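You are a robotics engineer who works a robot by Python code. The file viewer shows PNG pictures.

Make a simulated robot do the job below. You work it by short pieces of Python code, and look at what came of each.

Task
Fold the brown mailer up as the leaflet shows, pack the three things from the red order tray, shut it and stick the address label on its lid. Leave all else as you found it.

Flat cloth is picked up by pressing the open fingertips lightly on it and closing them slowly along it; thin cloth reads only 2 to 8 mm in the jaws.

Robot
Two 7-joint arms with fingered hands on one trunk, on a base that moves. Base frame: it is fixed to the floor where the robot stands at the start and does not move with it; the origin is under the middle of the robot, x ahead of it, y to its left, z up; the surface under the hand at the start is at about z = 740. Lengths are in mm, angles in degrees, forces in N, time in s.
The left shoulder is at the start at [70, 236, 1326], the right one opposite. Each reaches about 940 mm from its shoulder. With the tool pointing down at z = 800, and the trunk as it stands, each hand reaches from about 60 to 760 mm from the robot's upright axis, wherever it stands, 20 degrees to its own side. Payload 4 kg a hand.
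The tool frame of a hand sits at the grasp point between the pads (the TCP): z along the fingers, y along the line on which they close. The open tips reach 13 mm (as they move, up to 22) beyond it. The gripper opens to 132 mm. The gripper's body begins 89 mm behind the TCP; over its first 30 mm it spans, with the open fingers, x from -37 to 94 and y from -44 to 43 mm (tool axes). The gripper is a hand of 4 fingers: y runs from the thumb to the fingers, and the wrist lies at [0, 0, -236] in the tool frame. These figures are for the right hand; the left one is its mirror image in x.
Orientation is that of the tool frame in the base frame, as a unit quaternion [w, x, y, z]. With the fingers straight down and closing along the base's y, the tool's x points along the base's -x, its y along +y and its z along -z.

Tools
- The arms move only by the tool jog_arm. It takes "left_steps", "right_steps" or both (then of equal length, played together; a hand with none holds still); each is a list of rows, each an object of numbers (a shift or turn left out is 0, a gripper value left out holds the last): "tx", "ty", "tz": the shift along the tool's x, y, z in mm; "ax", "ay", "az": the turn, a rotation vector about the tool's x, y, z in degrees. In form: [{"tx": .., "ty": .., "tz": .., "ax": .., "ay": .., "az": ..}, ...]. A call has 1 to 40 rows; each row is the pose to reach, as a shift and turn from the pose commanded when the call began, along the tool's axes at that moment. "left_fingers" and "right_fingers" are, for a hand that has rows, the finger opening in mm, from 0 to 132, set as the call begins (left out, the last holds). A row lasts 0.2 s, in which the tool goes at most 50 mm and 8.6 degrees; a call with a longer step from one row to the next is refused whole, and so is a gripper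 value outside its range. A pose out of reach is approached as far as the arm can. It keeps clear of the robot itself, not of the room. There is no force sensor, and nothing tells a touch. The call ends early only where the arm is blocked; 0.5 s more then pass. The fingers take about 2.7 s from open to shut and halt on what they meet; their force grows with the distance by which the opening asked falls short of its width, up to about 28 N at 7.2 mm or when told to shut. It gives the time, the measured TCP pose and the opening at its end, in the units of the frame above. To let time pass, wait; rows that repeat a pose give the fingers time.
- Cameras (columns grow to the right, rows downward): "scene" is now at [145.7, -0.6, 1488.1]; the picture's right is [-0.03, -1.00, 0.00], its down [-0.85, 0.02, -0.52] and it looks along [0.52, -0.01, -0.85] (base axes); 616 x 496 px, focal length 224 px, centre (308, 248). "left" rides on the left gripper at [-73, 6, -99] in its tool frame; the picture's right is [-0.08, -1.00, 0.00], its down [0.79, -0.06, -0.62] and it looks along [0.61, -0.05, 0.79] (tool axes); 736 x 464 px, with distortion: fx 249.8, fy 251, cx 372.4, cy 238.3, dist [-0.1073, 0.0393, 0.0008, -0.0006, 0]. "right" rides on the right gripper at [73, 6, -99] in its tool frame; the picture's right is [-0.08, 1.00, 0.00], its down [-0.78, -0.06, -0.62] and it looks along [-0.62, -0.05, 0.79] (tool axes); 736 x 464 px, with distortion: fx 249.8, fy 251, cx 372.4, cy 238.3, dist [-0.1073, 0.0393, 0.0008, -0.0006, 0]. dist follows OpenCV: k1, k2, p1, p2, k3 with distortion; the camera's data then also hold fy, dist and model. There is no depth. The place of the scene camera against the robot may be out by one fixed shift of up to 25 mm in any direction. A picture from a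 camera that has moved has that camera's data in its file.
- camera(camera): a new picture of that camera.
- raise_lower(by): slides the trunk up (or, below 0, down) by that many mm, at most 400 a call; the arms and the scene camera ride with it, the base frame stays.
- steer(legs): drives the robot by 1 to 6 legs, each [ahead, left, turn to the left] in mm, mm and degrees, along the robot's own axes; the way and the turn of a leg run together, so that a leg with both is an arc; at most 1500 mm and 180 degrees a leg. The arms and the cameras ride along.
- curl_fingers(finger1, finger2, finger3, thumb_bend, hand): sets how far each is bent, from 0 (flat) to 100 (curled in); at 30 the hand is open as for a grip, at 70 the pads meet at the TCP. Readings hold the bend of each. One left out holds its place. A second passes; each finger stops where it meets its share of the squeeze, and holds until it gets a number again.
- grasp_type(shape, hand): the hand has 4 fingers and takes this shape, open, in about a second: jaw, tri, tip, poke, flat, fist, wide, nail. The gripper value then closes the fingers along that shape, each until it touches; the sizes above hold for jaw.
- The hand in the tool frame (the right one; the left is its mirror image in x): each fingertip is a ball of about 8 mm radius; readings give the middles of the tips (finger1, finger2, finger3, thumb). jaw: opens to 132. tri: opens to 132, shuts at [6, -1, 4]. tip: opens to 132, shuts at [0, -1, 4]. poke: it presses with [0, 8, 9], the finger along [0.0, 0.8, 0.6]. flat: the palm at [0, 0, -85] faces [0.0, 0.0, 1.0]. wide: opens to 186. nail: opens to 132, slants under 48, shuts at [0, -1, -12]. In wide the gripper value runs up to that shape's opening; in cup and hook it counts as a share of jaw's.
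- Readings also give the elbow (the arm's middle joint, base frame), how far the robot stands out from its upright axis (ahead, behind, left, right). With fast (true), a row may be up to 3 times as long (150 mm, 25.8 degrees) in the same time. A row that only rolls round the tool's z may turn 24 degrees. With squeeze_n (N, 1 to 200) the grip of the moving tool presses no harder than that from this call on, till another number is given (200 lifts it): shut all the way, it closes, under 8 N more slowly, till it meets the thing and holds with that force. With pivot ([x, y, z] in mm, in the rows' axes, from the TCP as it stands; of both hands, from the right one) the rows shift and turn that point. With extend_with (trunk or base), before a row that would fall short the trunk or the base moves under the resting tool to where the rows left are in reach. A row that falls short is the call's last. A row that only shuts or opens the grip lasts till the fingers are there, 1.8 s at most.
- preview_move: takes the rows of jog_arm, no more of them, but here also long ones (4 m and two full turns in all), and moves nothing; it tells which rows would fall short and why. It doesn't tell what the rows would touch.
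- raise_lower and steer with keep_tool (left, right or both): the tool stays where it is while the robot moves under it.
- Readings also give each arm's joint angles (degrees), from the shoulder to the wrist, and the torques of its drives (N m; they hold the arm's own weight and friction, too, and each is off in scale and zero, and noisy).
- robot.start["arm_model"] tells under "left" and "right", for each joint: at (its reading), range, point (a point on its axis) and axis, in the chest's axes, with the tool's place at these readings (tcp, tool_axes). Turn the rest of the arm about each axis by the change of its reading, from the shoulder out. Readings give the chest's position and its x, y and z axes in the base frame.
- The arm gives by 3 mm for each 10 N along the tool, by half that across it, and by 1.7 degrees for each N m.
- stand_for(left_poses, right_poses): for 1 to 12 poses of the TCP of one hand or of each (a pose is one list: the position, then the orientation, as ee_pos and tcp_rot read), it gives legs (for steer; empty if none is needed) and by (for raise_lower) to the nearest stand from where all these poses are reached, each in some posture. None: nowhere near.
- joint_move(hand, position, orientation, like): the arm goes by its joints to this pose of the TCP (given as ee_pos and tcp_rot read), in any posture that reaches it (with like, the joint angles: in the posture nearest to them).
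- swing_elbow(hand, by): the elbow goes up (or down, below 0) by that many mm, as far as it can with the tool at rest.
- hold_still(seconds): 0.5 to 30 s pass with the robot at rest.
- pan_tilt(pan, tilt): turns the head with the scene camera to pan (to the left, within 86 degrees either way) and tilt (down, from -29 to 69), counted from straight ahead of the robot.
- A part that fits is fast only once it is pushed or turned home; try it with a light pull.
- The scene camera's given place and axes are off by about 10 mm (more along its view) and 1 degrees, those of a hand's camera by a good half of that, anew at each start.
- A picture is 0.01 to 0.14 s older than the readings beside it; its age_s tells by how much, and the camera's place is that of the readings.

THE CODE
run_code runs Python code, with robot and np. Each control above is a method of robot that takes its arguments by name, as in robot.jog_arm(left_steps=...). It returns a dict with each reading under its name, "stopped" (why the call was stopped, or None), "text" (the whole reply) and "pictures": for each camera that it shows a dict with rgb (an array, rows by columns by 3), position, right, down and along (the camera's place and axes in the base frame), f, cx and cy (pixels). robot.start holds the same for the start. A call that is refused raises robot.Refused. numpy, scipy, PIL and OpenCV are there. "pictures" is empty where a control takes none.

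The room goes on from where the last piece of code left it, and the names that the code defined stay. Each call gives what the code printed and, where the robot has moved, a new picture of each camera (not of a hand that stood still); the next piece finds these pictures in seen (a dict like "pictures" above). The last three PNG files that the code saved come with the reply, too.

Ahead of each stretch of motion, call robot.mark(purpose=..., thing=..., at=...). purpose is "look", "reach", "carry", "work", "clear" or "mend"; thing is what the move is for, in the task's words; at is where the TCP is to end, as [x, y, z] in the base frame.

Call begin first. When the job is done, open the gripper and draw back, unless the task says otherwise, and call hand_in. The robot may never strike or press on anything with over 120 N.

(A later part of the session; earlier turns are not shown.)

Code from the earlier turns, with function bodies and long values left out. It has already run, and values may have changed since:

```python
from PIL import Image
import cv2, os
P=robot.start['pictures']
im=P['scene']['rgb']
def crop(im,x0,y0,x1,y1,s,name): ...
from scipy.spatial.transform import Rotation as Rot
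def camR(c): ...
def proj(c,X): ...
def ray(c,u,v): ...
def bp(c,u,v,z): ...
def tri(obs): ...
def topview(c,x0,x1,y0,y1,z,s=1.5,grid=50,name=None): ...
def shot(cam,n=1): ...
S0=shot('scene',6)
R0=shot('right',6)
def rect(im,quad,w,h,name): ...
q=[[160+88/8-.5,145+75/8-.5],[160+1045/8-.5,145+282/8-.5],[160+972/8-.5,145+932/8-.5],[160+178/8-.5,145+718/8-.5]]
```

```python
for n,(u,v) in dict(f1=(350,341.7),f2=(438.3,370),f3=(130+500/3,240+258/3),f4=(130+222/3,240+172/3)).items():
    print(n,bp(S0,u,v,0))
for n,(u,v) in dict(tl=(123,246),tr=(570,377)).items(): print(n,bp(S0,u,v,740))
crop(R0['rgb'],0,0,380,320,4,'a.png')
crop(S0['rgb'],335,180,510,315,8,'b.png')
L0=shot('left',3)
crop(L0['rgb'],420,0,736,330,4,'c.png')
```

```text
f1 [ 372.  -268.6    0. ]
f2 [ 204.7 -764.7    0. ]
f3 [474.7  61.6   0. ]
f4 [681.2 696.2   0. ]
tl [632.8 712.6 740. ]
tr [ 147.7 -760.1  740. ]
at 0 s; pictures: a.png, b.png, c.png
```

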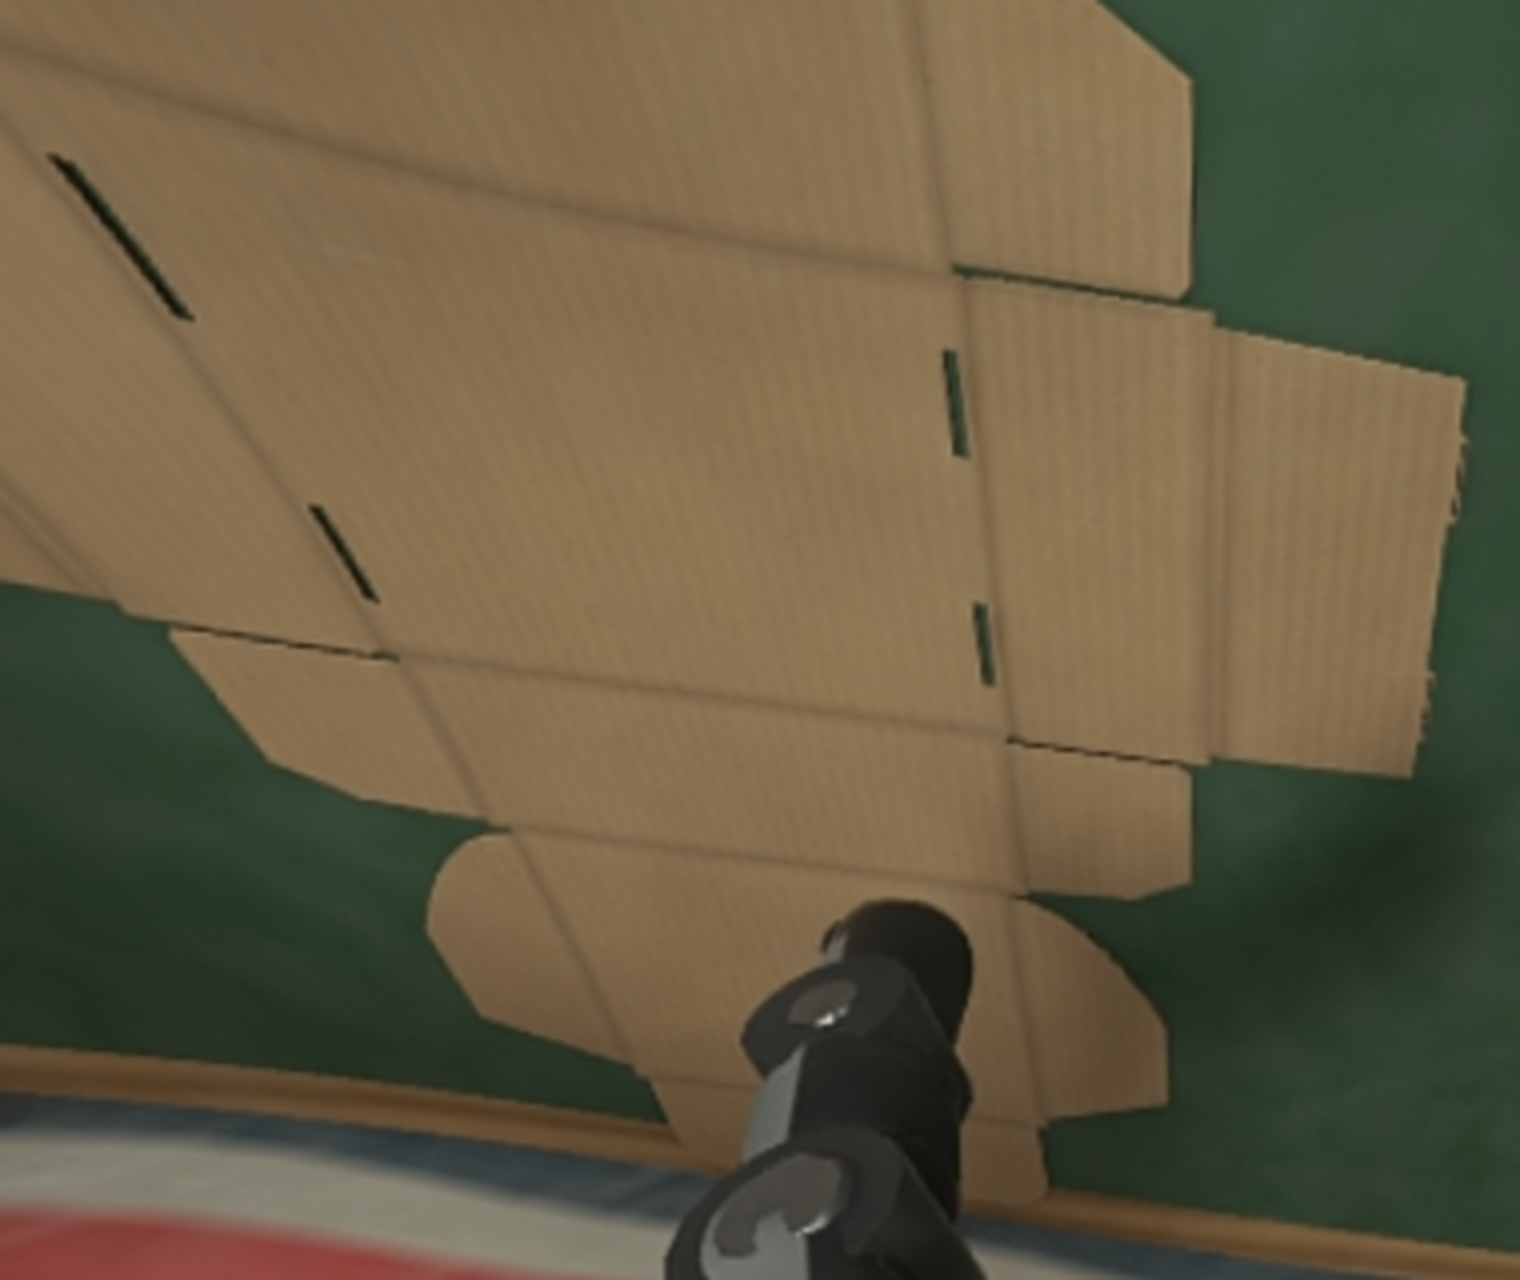

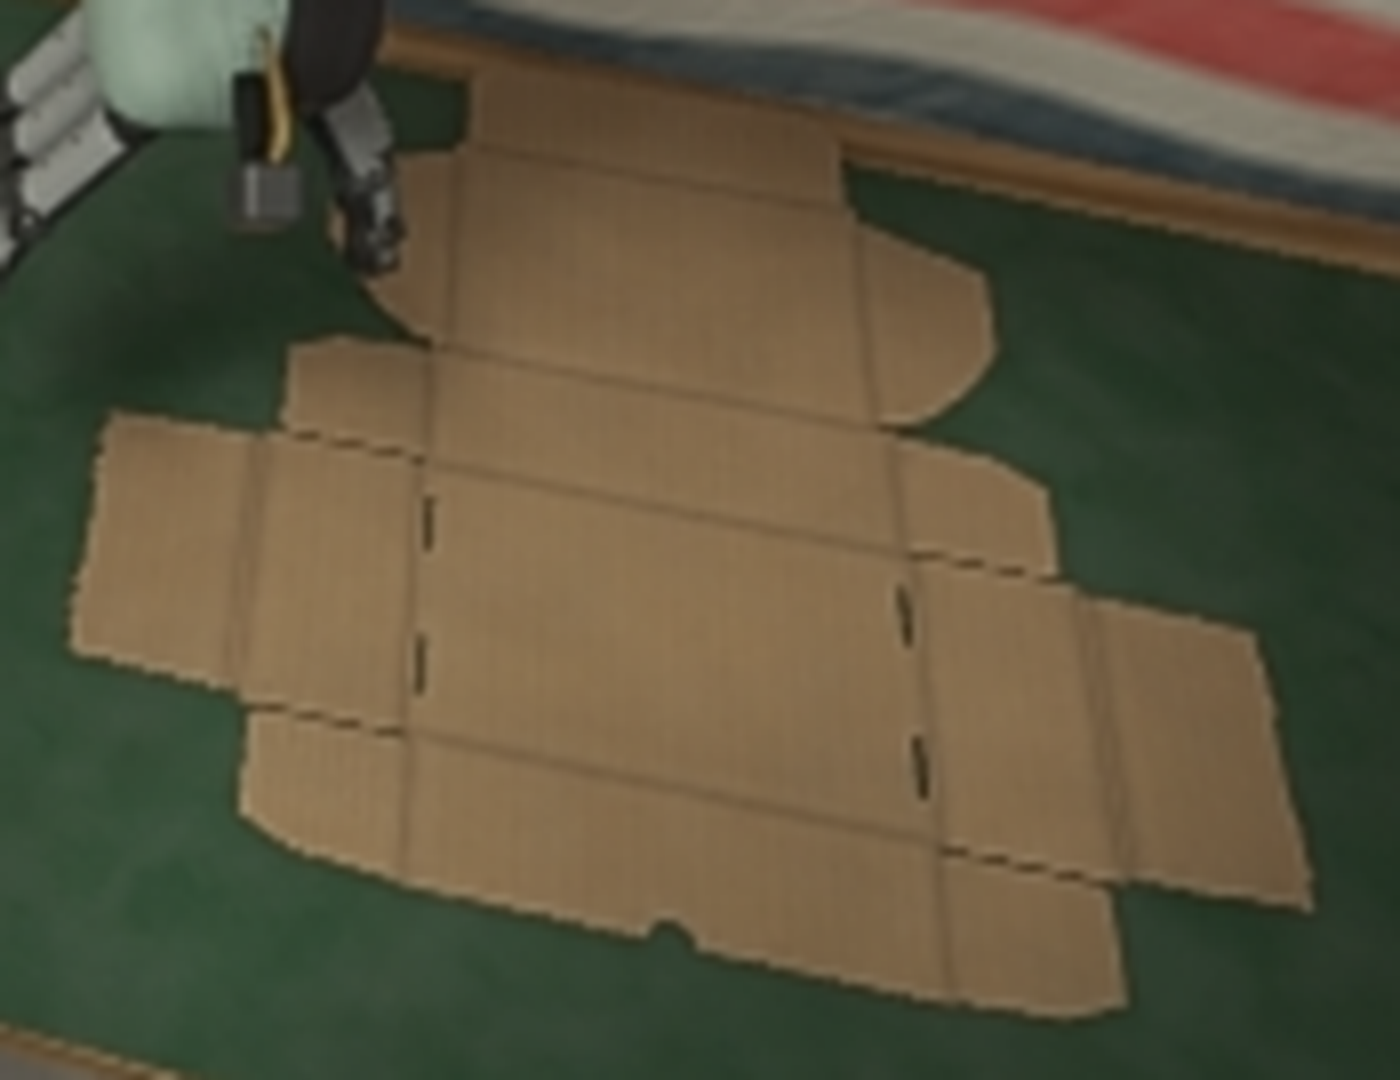

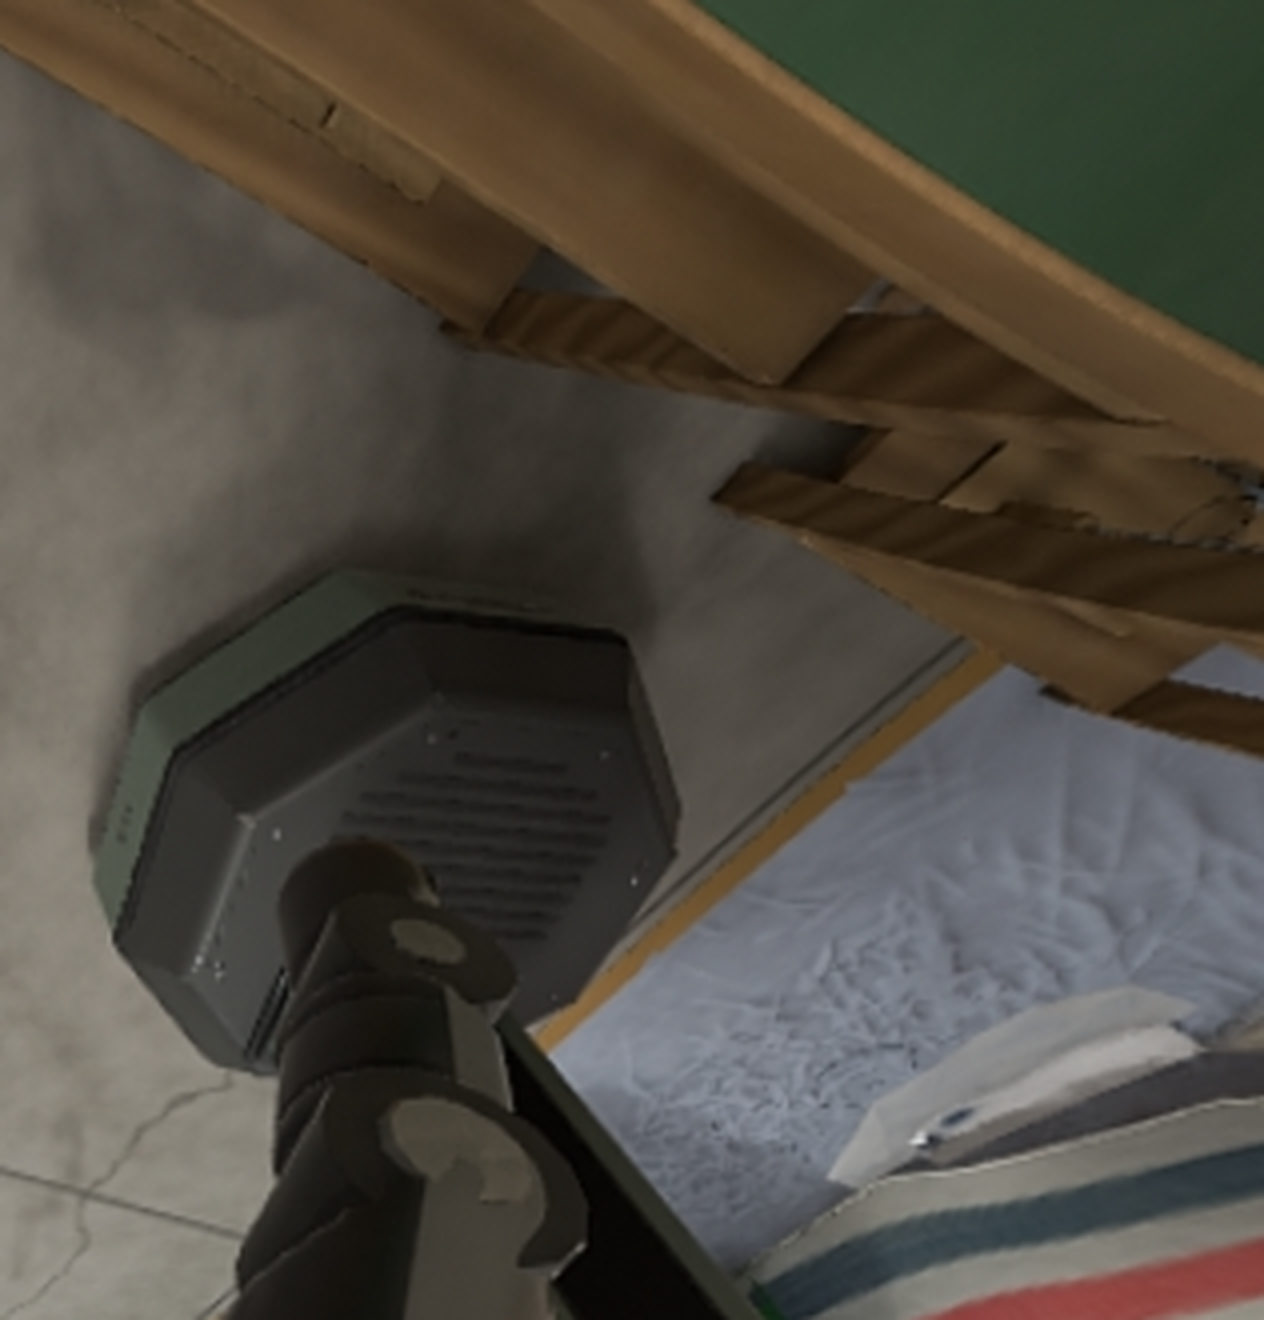

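```python
from scipy.optimize import least_squares
pts=dict(
bFL=((958,272),(408,735)),bBL=((1005,738),(424,461)),bBR=((400,657),(908,554)),
s1=((950,350),(419,694)),s2=((962,456),(421,636)),s3=((981,603),(428,549)),s4=((989,685),(430,495)),
s5=((53,155),(924,799)),s6=((187,319),(917,737)),s7=((315,506),(908,646)),s8=((374,602),(902,587)),
inF=((1467,380),(68,652)),inB=((1412,778),(113,408)),earFL=((1194,78),(238,810)),earBL=((1192,884),(290,345)),earBR=((268,762),(1047,488)),
hL=((1012,897),(440,345)),hR=((510,830),(877,427)),wR=((482,1017),(986,273)),lR=((640,1076),(855,216)),lL=((1046,1125),(458,150)),tL=((1045,1198),(473,72)),
oF=((1214,313),(240,704)),oB=((1208,764),(265,429)))
pp={k:(np.array(a)/4,np.array(b)/8+[335,180]) for k,(a,b) in pts.items()}
def adj(c,p):
    c=dict(c); R=Rot.from_rotvec(np.radians(p[3:6])).as_matrix(); M=camR(c)
    c['position']=np.array(c['position'])+p[:3]@M
    M2=R.T@M; c['right'],c['down'],c['along']=M2
    return c
keys=list(pp); base=keys[:11]
def res(x):
    cs=adj(S0,x[:6]); cr=adj(R0,x[6:12]); z0=x[12]; X=x[13:].reshape(-1,3); r=[]
    for k,p in zip(keys,X):
        r+=list((proj(cr,p)-pp[k][0])/0.4)+list((proj(cs,p)-pp[k][1])/0.3)
        if k in base: r.append((p[2]-z0)/0.2)
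    r+=list(x[:3]/15)+list(x[3:6]/0.7)+list(x[6:9]/4)+list(x[9:12]/0.4)+[(z0-742)/3]
    return r
x0=np.r_[np.zeros(12),742,np.array([bp(R0,*pp[k][0],742) for k in keys]).ravel()]
s=least_squares(res,x0); print(s.cost,s.x[:13].round(2))
for k,p in zip(keys,s.x[13:].reshape(-1,3)): print(k,p)
```

```text
9.206778773984642 [ 12.9   6.1  -1.2   0.2   0.3  -0.9   0.9   0.4   0.1  -0.1  -0.2   0.2 742. ]
bFL [ 495.6 -314.7  741.9]
bBL [ 647.  -354.8  742. ]
bBR [ 591.2 -580.1  741.9]
s1 [ 515.6 -324.9  742. ]
s2 [ 546.2 -332.7  742. ]
s3 [ 594.8 -344.8  742. ]
s4 [ 625.4 -353.2  742. ]
s5 [ 460.5 -544.6  742. ]
s6 [ 491.8 -551.4  742. ]
s7 [ 540.  -564.   741.9]
s8 [ 571.3 -572.1  742. ]
inF [ 541.3 -164.4  738.3]
inB [ 672.6 -197.5  753.8]
earFL [ 458.5 -231.7  742.2]
earBL [ 715.8 -295.6  749.1]
earBR [ 628.1 -665.   742.9]
hL [ 713.2 -372.9  752.6]
hR [ 666.2 -591.7  742.4]
wR [ 768.3 -687.3  741.1]
lR [ 815.6 -632.5  738.1]
lL [ 862.6 -417.7  741.3]
tL [ 919.1 -438.4  744.4]
oF [ 515.3 -241.6  734.3]
oB [ 661.4 -274.4  750.7]
at 0 s; pictures: none, as the robot has not moved
```

```python
AM=robot.start['arm_model']
def q2R(q): return Rot.from_quat([q[1],q[2],q[3],q[0]]).as_matrix()
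def R2q(R):
    x,y,z,w=Rot.from_matrix(R).as_quat(); return [float(w),float(x),float(y),float(z)]
def rv(axis,deg):
    a=np.array(axis,float); return Rot.from_rotvec(a/np.linalg.norm(a)*np.radians(deg)).as_matrix()
def rod(a,t):
    K=np.array([[0,-a[2],a[1]],[a[2],0,-a[0]],[-a[1],a[0],0]]); return np.eye(3)+np.sin(t)*K+(1-np.cos(t))*K@K
_M={h:dict(at=np.array(AM[h]['at']),ax=np.array([np.array(a)/np.linalg.norm(a) for a in AM[h]['axis']]),pt=np.array(AM[h]['point']),tcp=np.array(AM[h]['tcp']),R=Rot.from_matrix(np.array(AM[h]['tool_axes']).T).as_matrix(),rng=np.array(AM[h]['range'])) for h in ('left','right')}
def fk(h,q,full=False):
    m=_M[h]; R=np.eye(3); t=np.zeros(3); ps=[]; axs=[]
    for i in range(7):
        ps.append(R@m['pt'][i]+t); axs.append(R@m['ax'][i])
        Ri=rod(m['ax'][i],np.radians(q[i]-m['at'][i])); ti=m['pt'][i]-Ri@m['pt'][i]
        t=R@ti+t; R=R@Ri
    p=R@m['tcp']+t; Rt=R@m['R']
    return (p,Rt,np.array(ps),np.array(axs)) if full else (p,Rt)
def ik(h,p,R,q0,it=80,center=0.02,margin=3):
    m=_M[h]; q=np.array(q0,float); lo=m['rng'][:,0]+margin; hi=m['rng'][:,1]-margin; mid=(lo+hi)/2; half=(hi-lo)/2
    for k in range(it):
        pc,Rc,ps,ax=fk(h,q,True)
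        e=np.r_[(p-pc)/300,Rot.from_matrix(R@Rc.T).as_rotvec()]
        J=np.r_[np.cross(ax,pc-ps).T/300,ax.T]
        x=(q-mid)/half; g=-center*x**5*6 if k<it-8 else np.zeros(7)
        free=np.ones(7)
        for _ in range(2):
            Jf=J*free; Jp=Jf.T@np.linalg.inv(Jf@Jf.T+1e-4*np.eye(6))
            dq=Jp@e+(np.eye(7)-Jp@Jf)@(g*free)
            free=np.where(((q<=lo+1e-6)&(dq<0))|((q>=hi-1e-6)&(dq>0)),0,free)
        n=np.abs(dq).max()
        if n>0.25: dq*=0.25/n
        q=np.clip(q+np.degrees(dq),lo,hi)
    pc,Rc=fk(h,q)
    return q,np.linalg.norm(p-pc),np.degrees(np.linalg.norm(Rot.from_matrix(R@Rc.T).as_rotvec()))
ST=dict(robot.start)
def chest(st=None):
    st=st or ST; return np.array(st['chest position']),np.array(st['chest axes']).T
for h in ('left','right'):
    p,R,ps,ax=fk(h,ST[h+'_joint angles'],True); c,A=chest()
    print(h,A@p+c,ST[h+'_ee_pos'],(A@ps.T).T+c)
    p,R,ps,ax=fk(h,[0,0,0,0,0,0,0],True); print(p,R.round(2),ps,ax.round(2))
crop(R0['rgb'],140,140,620,464,3,'a.png')
crop(S0['rgb'],315,120,405,230,10,'b.png')
crop(S0['rgb'],0,200,115,300,10,'c.png')
```

```text
left [426.5 638.4 913.6] [429.5, 639.2, 909.7] [[  70.4  161.7 1327.2]
 [  70.4  234.9 1327.2]
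 [ 164.1  276.  1347.4]
 [ 376.3  395.5 1375. ]
 [ 401.8  632.4 1224.5]
 [ 425.9  638.5 1150. ]
 [ 426.1  638.5 1095. ]]
[  68.5  234.9 -941.6] [[ 0.  1.  0.]
 [ 1. -0.  0.]
 [ 0.  0. -1.]] [[  64.7  160.8    0.7]
 [  64.7  234.     0.8]
 [  65.1  234.1 -103.5]
 [  97.5  234.4 -346.5]
 [  67.3  234.7 -626.7]
 [  67.6  234.7 -705.3]
 [  67.8  234.7 -760.3]] [[ 0. -1. -0.]
 [ 1. -0.  0.]
 [-0. -0.  1.]
 [-0. -1. -0.]
 [ 1. -0.  0.]
 [ 0. -1. -0.]
 [-0. -0.  1.]]
right [ 565.1 -162.1  991.5] [567.6, -159.8, 989.2] [[  70.4 -162.9 1327.2]
 [  70.4 -236.1 1327.2]
 [ 161.  -287.3 1333.2]
 [ 387.9 -379.6 1342.8]
 [ 560.2 -159.6 1306.3]
 [ 564.4 -162.  1227.8]
 [ 564.6 -162.  1172.8]]
[  68.4 -236.  -942. ] [[ 0.  1.  0.]
 [ 1. -0.  0.]
 [ 0.  0. -1.]] [[  64.7 -163.8    0.4]
 [  64.7 -237.     0.3]
 [  65.1 -236.9 -103.9]
 [  97.5 -236.6 -346.9]
 [  67.2 -236.3 -627.1]
 [  67.6 -236.3 -705.7]
 [  67.7 -236.2 -760.7]] [[ 0. -1. -0.]
 [-1.  0. -0.]
 [ 0.  0. -1.]
 [-0. -1. -0.]
 [-1.  0. -0.]
 [-0. -1. -0.]
 [ 0.  0. -1.]]
at 0 s; pictures: a.png, b.png, c.png
```

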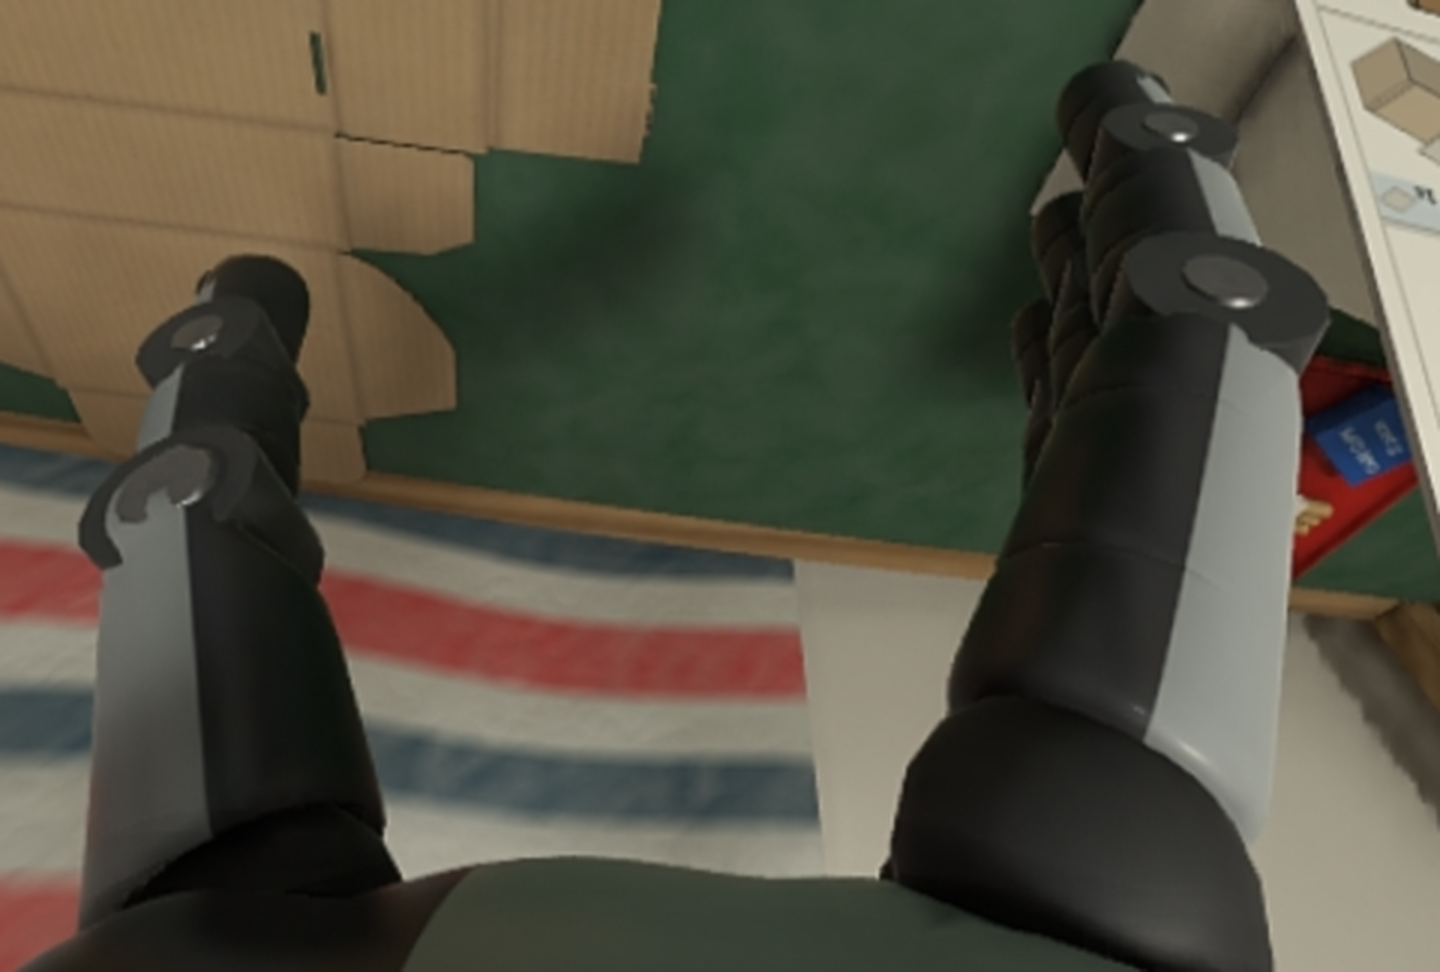

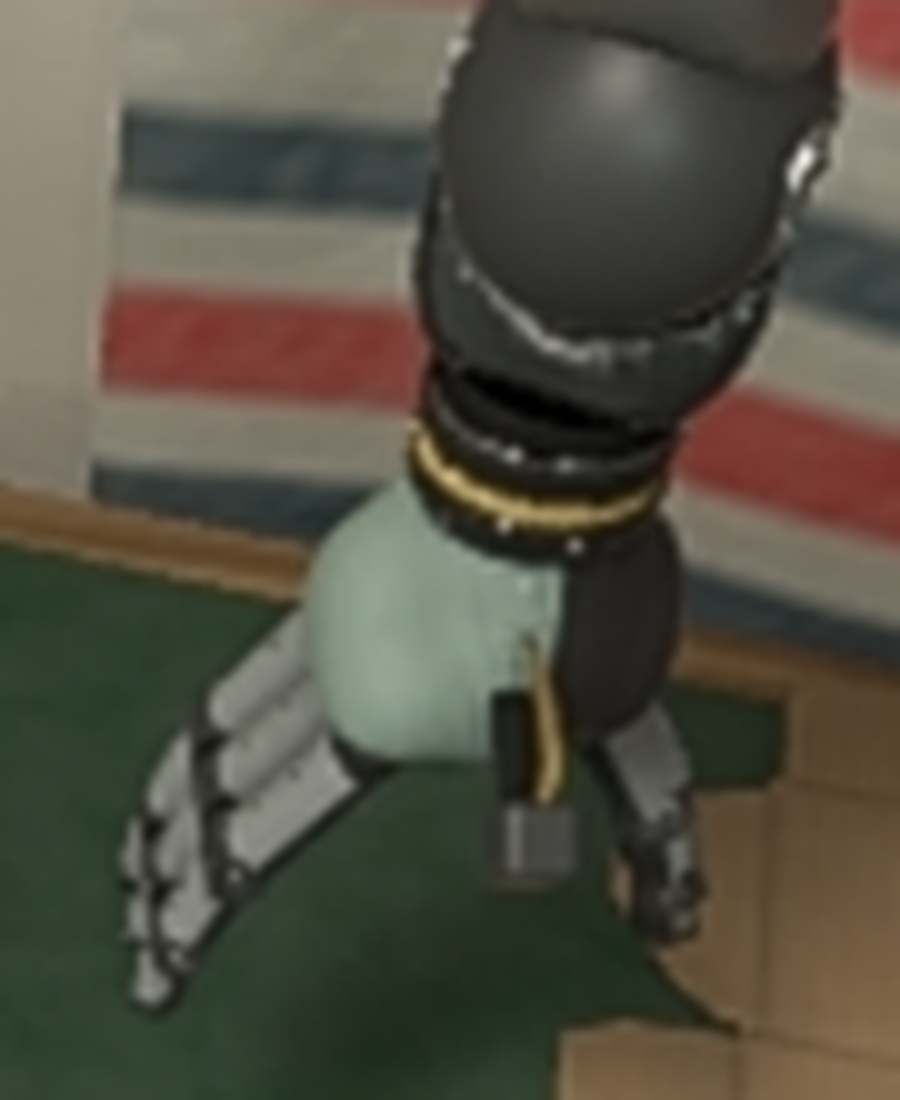

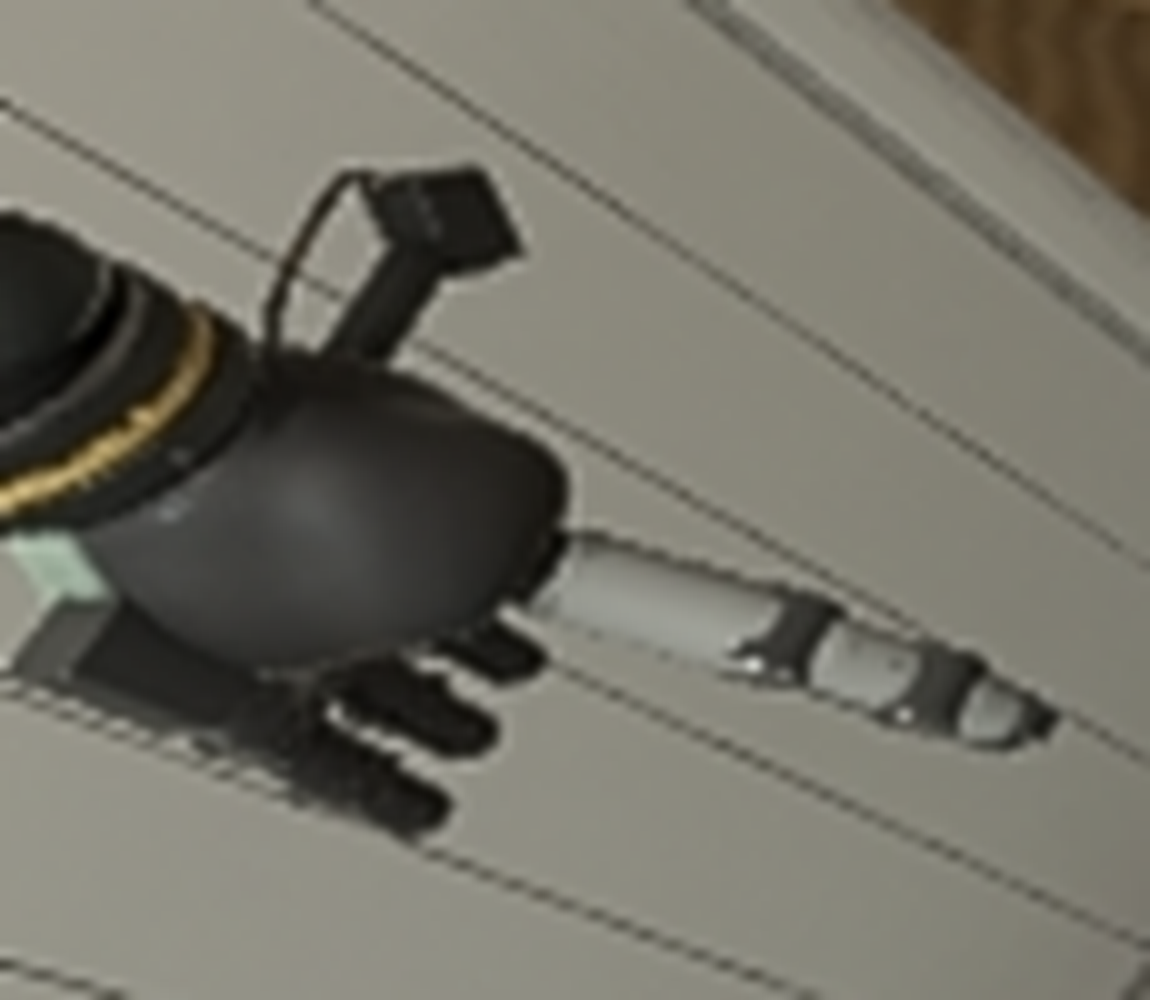

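```python
SADJ=s.x[:6].copy()
Sa=adj(S0,SADJ)
def toolcam(c,h,st):
    Rt=q2R(st[h+'_tcp_rot']); p=np.array(st[h+'_ee_pos']); c=dict(c)
    c['position']=Rt.T@(np.array(c['position'])-p)
    for k in ('right','down','along'): c[k]=Rt.T@np.array(c[k])
    return c
ct=toolcam(R0,'right',ST); print(ct['position'],camR(ct).round(3)*100)
def bpx(c,u,v,x):
    d=ray(c,u,v); o=np.array(c['position'],float); return o+d*(x-o[0])/d[0]
for n,(u,v),x in [('fDIP',(1172,128),32),('fPIP',(1225,283),33),('tDIP',(197,333),10),('tPIP',(165,480),11)]:
    print(n,bpx(ct,u/3+140,v/3+140,x))
print((proj(ct,ST['right_fingertips'])-140)*3)
tl=bp(Sa,123,246,740); tr_=bp(Sa,570,377,740); m=(tl-tr_)/np.linalg.norm(tl-tr_); n=np.array([m[1],-m[0],0]); print(tl,tr_,m*1000,np.degrees(np.arctan2(n[1],n[0])))
def nm(p): return np.array([p@n,p@m,p[2]])
for k,(u,v,z) in dict(tl=(123,246,740),tr=(570,377,740),post=(522,212,740),back=(450,203,740),back2=(300,170,740),rail=(450,198,740),lfR=(281.5,261.5,740),lfL=(182,235,740),lfBack=(297,222,740),f1=(350,341.7,0),f2=(438.3,370,0),tarpb=(563,307,0),tarpb2=(590,326,0),junk=(575,325,0),junk2=(590,375,0)).items(): print(k,nm(bp(Sa,u,v,z)))
for u,v in [(760,1290),(880,1185),(1260,1100),(830,1175),(1000,1020),(1130,988)]: print(nm(bp(L0,420+u/4,v/4,0)))
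for k in ['bFL','bBL','bBR','tL']: print(k,nm(s.x[13:].reshape(-1,3)[keys.index(k)]))
print('leaflet top right',tri([(Sa,160+1045/8,145+282/8),(R0,540+360/4,70+1125/4)]))
print('leaflet bottom right',tri([(Sa,160+972/8,145+932/8),(R0,540+57/4,70+52/4)]))
crop(S0['rgb'],480,130,616,410,5,'a.png')
```

```text
[  72.2    6.  -100.5] [[ -7.7  99.7   0. ]
 [-78.5  -6.  -61.7]
 [-61.5  -4.8  78.7]]
fDIP [ 32.   58.2 -23.1]
fPIP [ 33.   47.2 -53. ]
tDIP [ 10.  -70.9 -22.6]
tPIP [ 11.  -59.1 -50. ]
[[1163.8   95.5]
 [1119.9  223.7]
 [1094.1  325.9]
 [ 278.7  278.3]]
[616.2 687.5 740. ] [ 152.3 -789.1  740. ] [299.7 954.    0. ] -17.44101160958213
tl [381.8 840.6 740. ]
tr [ 381.8 -707.1  740. ]
post [1038.4 -698.8  740. ]
back [ 999.6 -393.8  740. ]
back2 [1009.3  319.4  740. ]
rail [1032.2 -395.   740. ]
lfR [496.6 229.6 740. ]
lfL [493.9 653.  740. ]
lfBack [692.9 232.2 740. ]
f1 [ 446.3 -171.3    0. ]
f2 [ 442.  -698.1    0. ]
tarpb [ 1080.  -1520.3     0. ]
tarpb2 [  989.6 -1654.1     0. ]
junk [  968.3 -1561.1     0. ]
junk2 [  670.  -1554.3     0. ]
[ -526.7 -1555.1     0. ]
[ -227.  -1442.6     0. ]
[  116.  -1690.5    -0. ]
[ -241.5 -1334.3     0. ]
[   90.5 -1203.6     0. ]
[  190.8 -1285.8     0. ]
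bFL [ 567.1 -151.7  741.9]
bBL [ 723.6 -144.5  742. ]
bBR [ 737.9 -376.2  741.9]
tL [1008.3 -142.8  744.4]
leaflet top right (array([ 683.9,   25.8, 1004.6]), [array([-0.1,  0.2]), array([-0.1,  1.1])])
leaflet bottom right (array([539.1,  69.1, 744.8]), [array([0.1, 0.2]), array([0.4, 0.6])])
at 0 s; pictures: a.png
```

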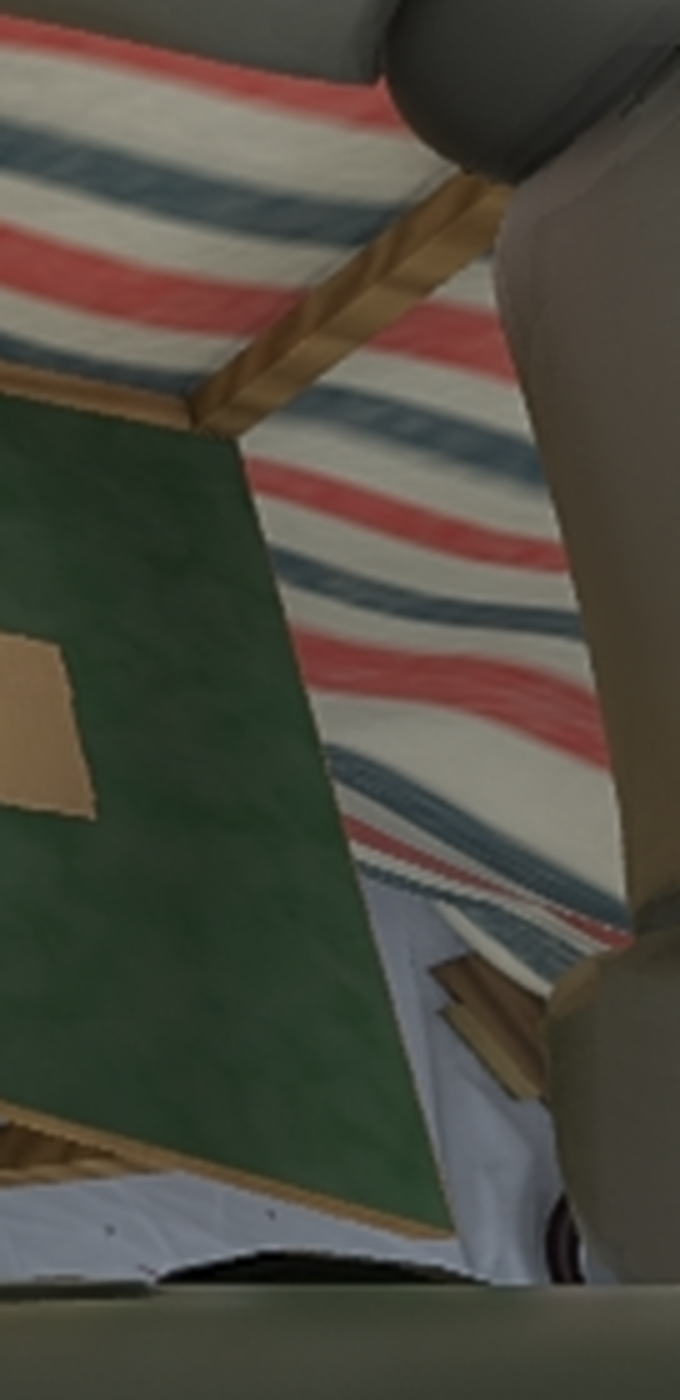

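```python
def RY(z,y):
    z=np.array(z,float);z/=np.linalg.norm(z);y=np.array(y,float);y-=z*(y@z);y/=np.linalg.norm(y)
    return np.array([np.cross(y,z),y,z]).T
rng=np.random.default_rng(0)
def margin(h,q):
    r=_M[h]['rng']; return np.minimum(q-r[:,0],r[:,1]-q).min()
def best(h,p,R,n=6):
    out=[]; sg=1 if h=='left' else -1
    seeds=[[30,30,sg*20,80,0,-70,0],[60,40,sg*70,80,sg*50,-30,0],[93,29,sg*100,88,sg*70,3,60],[93,29,sg*100,88,sg*70,3,-60],[40,30,sg*30,80,0,0,120],[40,30,sg*30,80,0,0,-120]]
    for q0 in seeds[:n]:
        q,e,a=ik(h,p,R,q0,it=60)
        if e<1 and a<0.5: out.append((margin(h,q),q))
    out.sort(key=lambda t:-t[0]); return out
def S_(a): return np.sin(np.radians(a))
def C_(a): return np.cos(np.radians(a))
tests=[('hold','left',(30,70,12),RY((0,0,-1),(-1,0,0))),
('front','right',(-125,-70,0),RY((S_(10),0,-C_(10)),(1,0,0))),
('wing thumb','right',(240,-185,25),RY((0,S_(55),-C_(55)),(0,0,1))),
('wing fing','right',(240,-185,25),RY((0,S_(55),-C_(55)),(0,0,-1))),
('wing nail','right',(240,-160,0),RY((0,S_(10),-C_(10)),(0,1,0))),
('lid up thumb','right',(50,-130,160),RY((0,1,0),(-1,0,-0.3))),
('lid up fing','right',(50,-130,160),RY((0,1,0),(1,0,0.3))),
('side nail','right',(0,-255,0),RY((0,S_(10),-C_(10)),(0,1,0))),
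('ear','right',(90,-175,35),RY((0,S_(45),-C_(45)),(1,0,0))),
]
for D in (530,420):
  for dz in (0,-150,-280):
    print('D',D,'dz',dz)
    for nme,h,p,R in tests:
        pc=np.array(p)+[D-6,0,740-1327-dz]
        o=best(h,pc,R)
        print('   ',nme,(round(o[0][0]),o[0][1].round(0)) if o else None)
```

```text
D 530 dz 0
    hold (21, array([  30.,   -2.,  -16.,   57.,  -63.,  -83., -103.]))
    front (29, array([ -4.,  10., -37., 103.,  12., -86.,  26.]))
    wing thumb None
    wing fing None
    wing nail None
    lid up thumb (36, array([ 50.,  33., -88.,  44.,  -9.,  79., -64.]))
    lid up fing (34, array([ 51.,  31., -84.,  39., -31.,  81.,  97.]))
    side nail (28, array([ 61.,  40., -95.,  72., -56.,  -5.,  29.]))
    ear (26, array([  62.,   22., -101.,   28.,  -46.,   49.,  106.]))
D 530 dz -150
    hold (16, array([  90.,   14., -112.,   80.,  -68.,    4.,  -24.]))
    front (5, array([   2.,   11.,  -38.,  122.,   11., -110.,   29.]))
    wing thumb None
    wing fing None
    wing nail None
    lid up thumb (52, array([ 52.,  49., -69.,  74., -32.,  63., -67.]))
    lid up fing (38, array([ 49.,  46., -60.,  71., -46.,  61., 103.]))
    side nail (19, array([  83.,   49., -103.,   93.,  -65.,    2.,   44.]))
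    ear (25, array([ 71.,  40., -85.,  63., -59.,  33., 114.]))
D 530 dz -280
    hold (16, array([ 110.,   14., -118.,   89.,  -68.,   20.,  -16.]))
    front (10, array([ 117.,   17., -118.,  130.,  -62.,   -1., -162.]))
    wing thumb None
    wing fing None
    wing nail (19, array([ 73.,  -4.,  10.,  22.,  -9., -94., -80.]))
    lid up thumb (56, array([ 59.,  57., -64.,  88., -28.,  58., -49.]))
    lid up fing (34, array([ 50.,  51., -45.,  85., -50.,  54., 117.]))
    side nail (14, array([ 105.,   50., -112.,  102.,  -70.,   14.,   52.]))
    ear (21, array([ 85.,  46., -89.,  75., -63.,  36., 126.]))
D 420 dz 0
    hold (17, array([  64.,   19., -102.,   85.,  -67.,  -22.,  -27.]))
    front (29, array([ -9.,  24., -53., 115.,  12., -84.,  45.]))
    wing thumb None
    wing fing None
    wing nail (24, array([ 46.,   1.,  -2.,  26., -36., -68., -55.]))
    lid up thumb (50, array([ 38.,  50., -79.,  74., -17.,  65., -75.]))
    lid up fing (46, array([ 33.,  47., -66.,  71., -38.,  63.,  90.]))
    side nail (30, array([ 52.,  53., -91.,  96., -54., -17.,  34.]))
    ear (34, array([ 46.,  45., -75.,  70., -50.,  22., 106.]))
D 420 dz -150
    hold (17, array([  92.,   20., -114.,  106.,  -67.,   -4.,   -5.]))
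    front (9, array([  94.,    6., -125.,  135.,  -67.,  -29., -145.]))
    wing thumb (39, array([  75.,   32., -108.,   44.,  -37.,   60.,   33.]))
    wing fing (30, array([  78.,   34., -117.,   48.,  -19.,   61., -133.]))
    wing nail (19, array([  84.,   18., -108.,   52.,  -65.,   16.,   37.]))
    lid up thumb (45, array([ 31.,  61., -53.,  99., -29.,  54., -67.]))
    lid up fing (46, array([ 28.,  60., -47.,  98., -35.,  53., 110.]))
    side nail (18, array([  78.,   61., -100.,  116.,  -66.,   -8.,   52.]))
    ear (29, array([ 58.,  57., -75.,  94., -55.,  21., 123.]))
D 420 dz -280
    hold (18, array([ 113.,   20., -115.,  114.,  -66.,   13.,    2.]))
    front None
    wing thumb (35, array([  87.,   41., -102.,   60.,  -49.,   55.,   35.]))
    wing fing (35, array([  91.,   42., -112.,   63.,  -36.,   58., -135.]))
    wing nail (16, array([ 101.,   21., -115.,   64.,  -68.,   26.,   46.]))
    lid up thumb (33, array([ 23.,  61., -24., 111., -43.,  48., -54.]))
    lid up fing (34, array([ 21.,  57., -18., 110., -49.,  47., 123.]))
    side nail (11, array([ 106.,   63., -109.,  126.,  -73.,    8.,   63.]))
    ear (24, array([ 75.,  63., -77., 104., -60.,  27., 137.]))
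at 0 s; pictures: none, as the robot has not moved
```

```python
from scipy.spatial.transform import Slerp
from scipy.interpolate import CubicSpline, PchipInterpolator
CMD={}
def sync(h=None,st=None):
    st=st or ST
    for k in ([h] if h else ['left','right']): CMD[k]=(np.array(st[k+'_ee_pos'],float),q2R(st[k+'_tcp_rot']))
sync()
def meas(h): return np.array(ST[h+'_ee_pos'],float),q2R(ST[h+'_tcp_rot'])
def upd(r):
    for k,v in r.items():
        if k!='pictures': ST[k]=v
    if r.get('stopped'): print('STOPPED:',r['stopped'])
    return r
def ang(Ra,Rb): return np.degrees(np.linalg.norm(Rot.from_matrix(Ra.T@Rb).as_rotvec()))
def rows(h,poses,base=None):
    p0,R0_=base or CMD[h]; out=[]
    for p,R in poses:
        t=R0_.T@(np.array(p)-p0); a=np.degrees(Rot.from_matrix(R0_.T@R).as_rotvec())
        out.append(dict(tx=round(float(t[0]),2),ty=round(float(t[1]),2),tz=round(float(t[2]),2),ax=round(float(a[0]),3),ay=round(float(a[1]),3),az=round(float(a[2]),3)))
    return out
def path(start,wps,v=40,w=7,n=None,ease=0.3,smooth=True):
    """poses through waypoints, at most v mm and w degrees a row"""
    K=[start]+list(wps); Ps=np.array([k[0] for k in K],float); Rs=Rot.from_matrix(np.array([k[1] for k in K]))
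    vs=np.broadcast_to(v,len(wps))
    d=[max(np.linalg.norm(Ps[i+1]-Ps[i])/vs[i],ang(K[i][1],K[i+1][1])/w,1e-3) for i in range(len(K)-1)]
    T=np.r_[0,np.cumsum(d)]; sl=Slerp(T,Rs)
    f=PchipInterpolator(T,Ps) if (smooth and len(K)>2) else (lambda t:np.array([np.interp(t,T,Ps[:,j]) for j in range(3)]).T)
    N=n or max(1,int(np.ceil(T[-1]*(1+ease*0.6))))
    while True:
        u=np.arange(1,N+1)/N; u=(1-ease)*u+ease*(3*u*u-2*u**3); t=np.clip(u*T[-1],0,T[-1])
        out=[(np.array(p),R) for p,R in zip(f(t),sl(t).as_matrix())]
        pr=[start]+out
        if max(np.linalg.norm(pr[i+1][0]-pr[i][0]) for i in range(N))<49 and max(ang(pr[i][1],pr[i+1][1]) for i in range(N))<8.4: return out
        N+=1
def both(lw,rw,**kw):
    a=path(CMD['left'],lw,**kw); b=path(CMD['right'],rw,**kw); N=max(len(a),len(b)); kw['n']=N
    return path(CMD['left'],lw,**kw),path(CMD['right'],rw,**kw)
def pad(L,R):
    if L and R:
        N=max(len(L),len(R)); L=list(L)+[L[-1]]*(N-len(L)); R=list(R)+[R[-1]]*(N-len(R))
    return L,R
def preview(L=None,R=None):
    L,R=pad(L,R); kw={}
    def thin(x): 
        if len(x)<=40: return x
        return [x[int(round(i))] for i in np.linspace(0,len(x)-1,40)]
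    if L: kw['left_steps']=rows('left',thin(L))
    if R: kw['right_steps']=rows('right',thin(R))
    r=robot.preview_move(**kw); print('preview:',r['text'][:600]); return r
LAST={}
def play(L=None,R=None,lf=None,rf=None,quiet=False,**kw):
    L,R=pad(L,R); N=len(L or R); r=None
    for i in range(0,N,40):
        k=dict(kw)
        if L: k['left_steps']=rows('left',L[i:i+40])
        if R: k['right_steps']=rows('right',R[i:i+40])
        if i==0 and lf is not None: k['left_fingers']=lf
        if i==0 and rf is not None: k['right_fingers']=rf
        r=upd(robot.jog_arm(**k)); LAST['r']=r
        if L: CMD['left']=(np.array(L[i:i+40][-1][0]),L[i:i+40][-1][1])
        if R: CMD['right']=(np.array(R[i:i+40][-1][0]),R[i:i+40][-1][1])
        if r.get('stopped'):
            print(r['text']); raise RuntimeError('stopped')
    if not quiet:
        for h,x in (('left',L),('right',R)):
            if x: status(h)
    return r
def status(h):
    p,Rm=meas(h); print(h,'pos',p,'err',p-CMD[h][0],'rot err',(np.degrees(Rot.from_matrix(Rm@CMD[h][1].T).as_rotvec())).round(1),'w',ST[h+'_gripper_width'],'q',np.array(ST[h+'_joint angles']).round(0))
def simq(h,poses,q=None):
    c,A=chest(); q=np.array(ST[h+'_joint angles'] if q is None else q); mm=999
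    for p,R in poses:
        q,e,a=ik(h,A.T@(p-c),A.T@R,q,it=16); mm=min(mm,margin(h,q))
        if e>2 or a>1: print('  ik fails at',p,round(e),round(a),q.round(0))
    return q.round(0),round(mm)
RL_hold=RY((0,0,-1),(-1,0,0)); RR_scoop=RY((S_(8),0,-C_(8)),(1,0,0))
L1,R1=both([(np.array([420,110,930.]),RL_hold)],[(np.array([400,-110,900.]),RR_scoop)],v=45,w=7.5)
print(len(L1),simq('left',L1),simq('right',R1)); r=preview(L1,R1); print(r.keys())
```

```text
ik fails at [423.  274.6 923.7] 19 4 [116. -20. 144. 120.  44.   2. -27.]
  ik fails at [422.3 236.6 925.1] 37 7 [115. -20. 144. 119.  48.   2. -20.]
  ik fails at [421.6 200.6 926.5] 55 11 [115. -20. 144. 118.  51.   3. -13.]
  ik fails at [421.  167.1 927.8] 71 14 [114. -20. 144. 117.  55.   3.  -6.]
  ik fails at [420.5 136.7 929. ] 86 17 [113. -20. 144. 116.  57.   4.   0.]
  ik fails at [420. 110. 930.] 100 19 [113. -20. 144. 114.  60.   5.   7.]
  ik fails at [ 408.5 -112.5  904.5] 8 2 [ 76.  34. -96. 120. -81. -24. 169.]
  ik fails at [ 400. -110.  900.] 16 4 [ 71.  36. -93. 120. -81. -26. 169.]
15 (array([113., -20., 144., 114.,  60.,   5.,   7.]), 3) (array([ 71.,  36., -93., 120., -81., -26., 169.]), 3)
preview: left hand would fall short: row 10, 11, 12, 13, 14, 15 (row 10: the arm would meet the robot's body; short by 28.0 mm and 5.0 degrees; another posture of the arm reaches the last pose; with extend_with the robot looks for a place from which the rows are in reach)
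right hand would fall short: row 15 (row 15: joint 5, 7 at its end (1 is at the shoulder); short by 12.0 mm and 5.0 degrees; another posture of the arm reaches the last pose; with extend_with the robot looks for a place from which the rows are in reach)
left fingertips at the last pose, as now bent (base frame): [[345.0, 132.0, 926.0]
dict_keys(['stopped', 'text', 'left hand would fall short', 'right hand would fall short', 'left fingertips at the last pose, as now bent (base frame)', 'right fingertips at the last pose, as now bent (base frame)', 'pictures'])
at 0 s; pictures: scene
```

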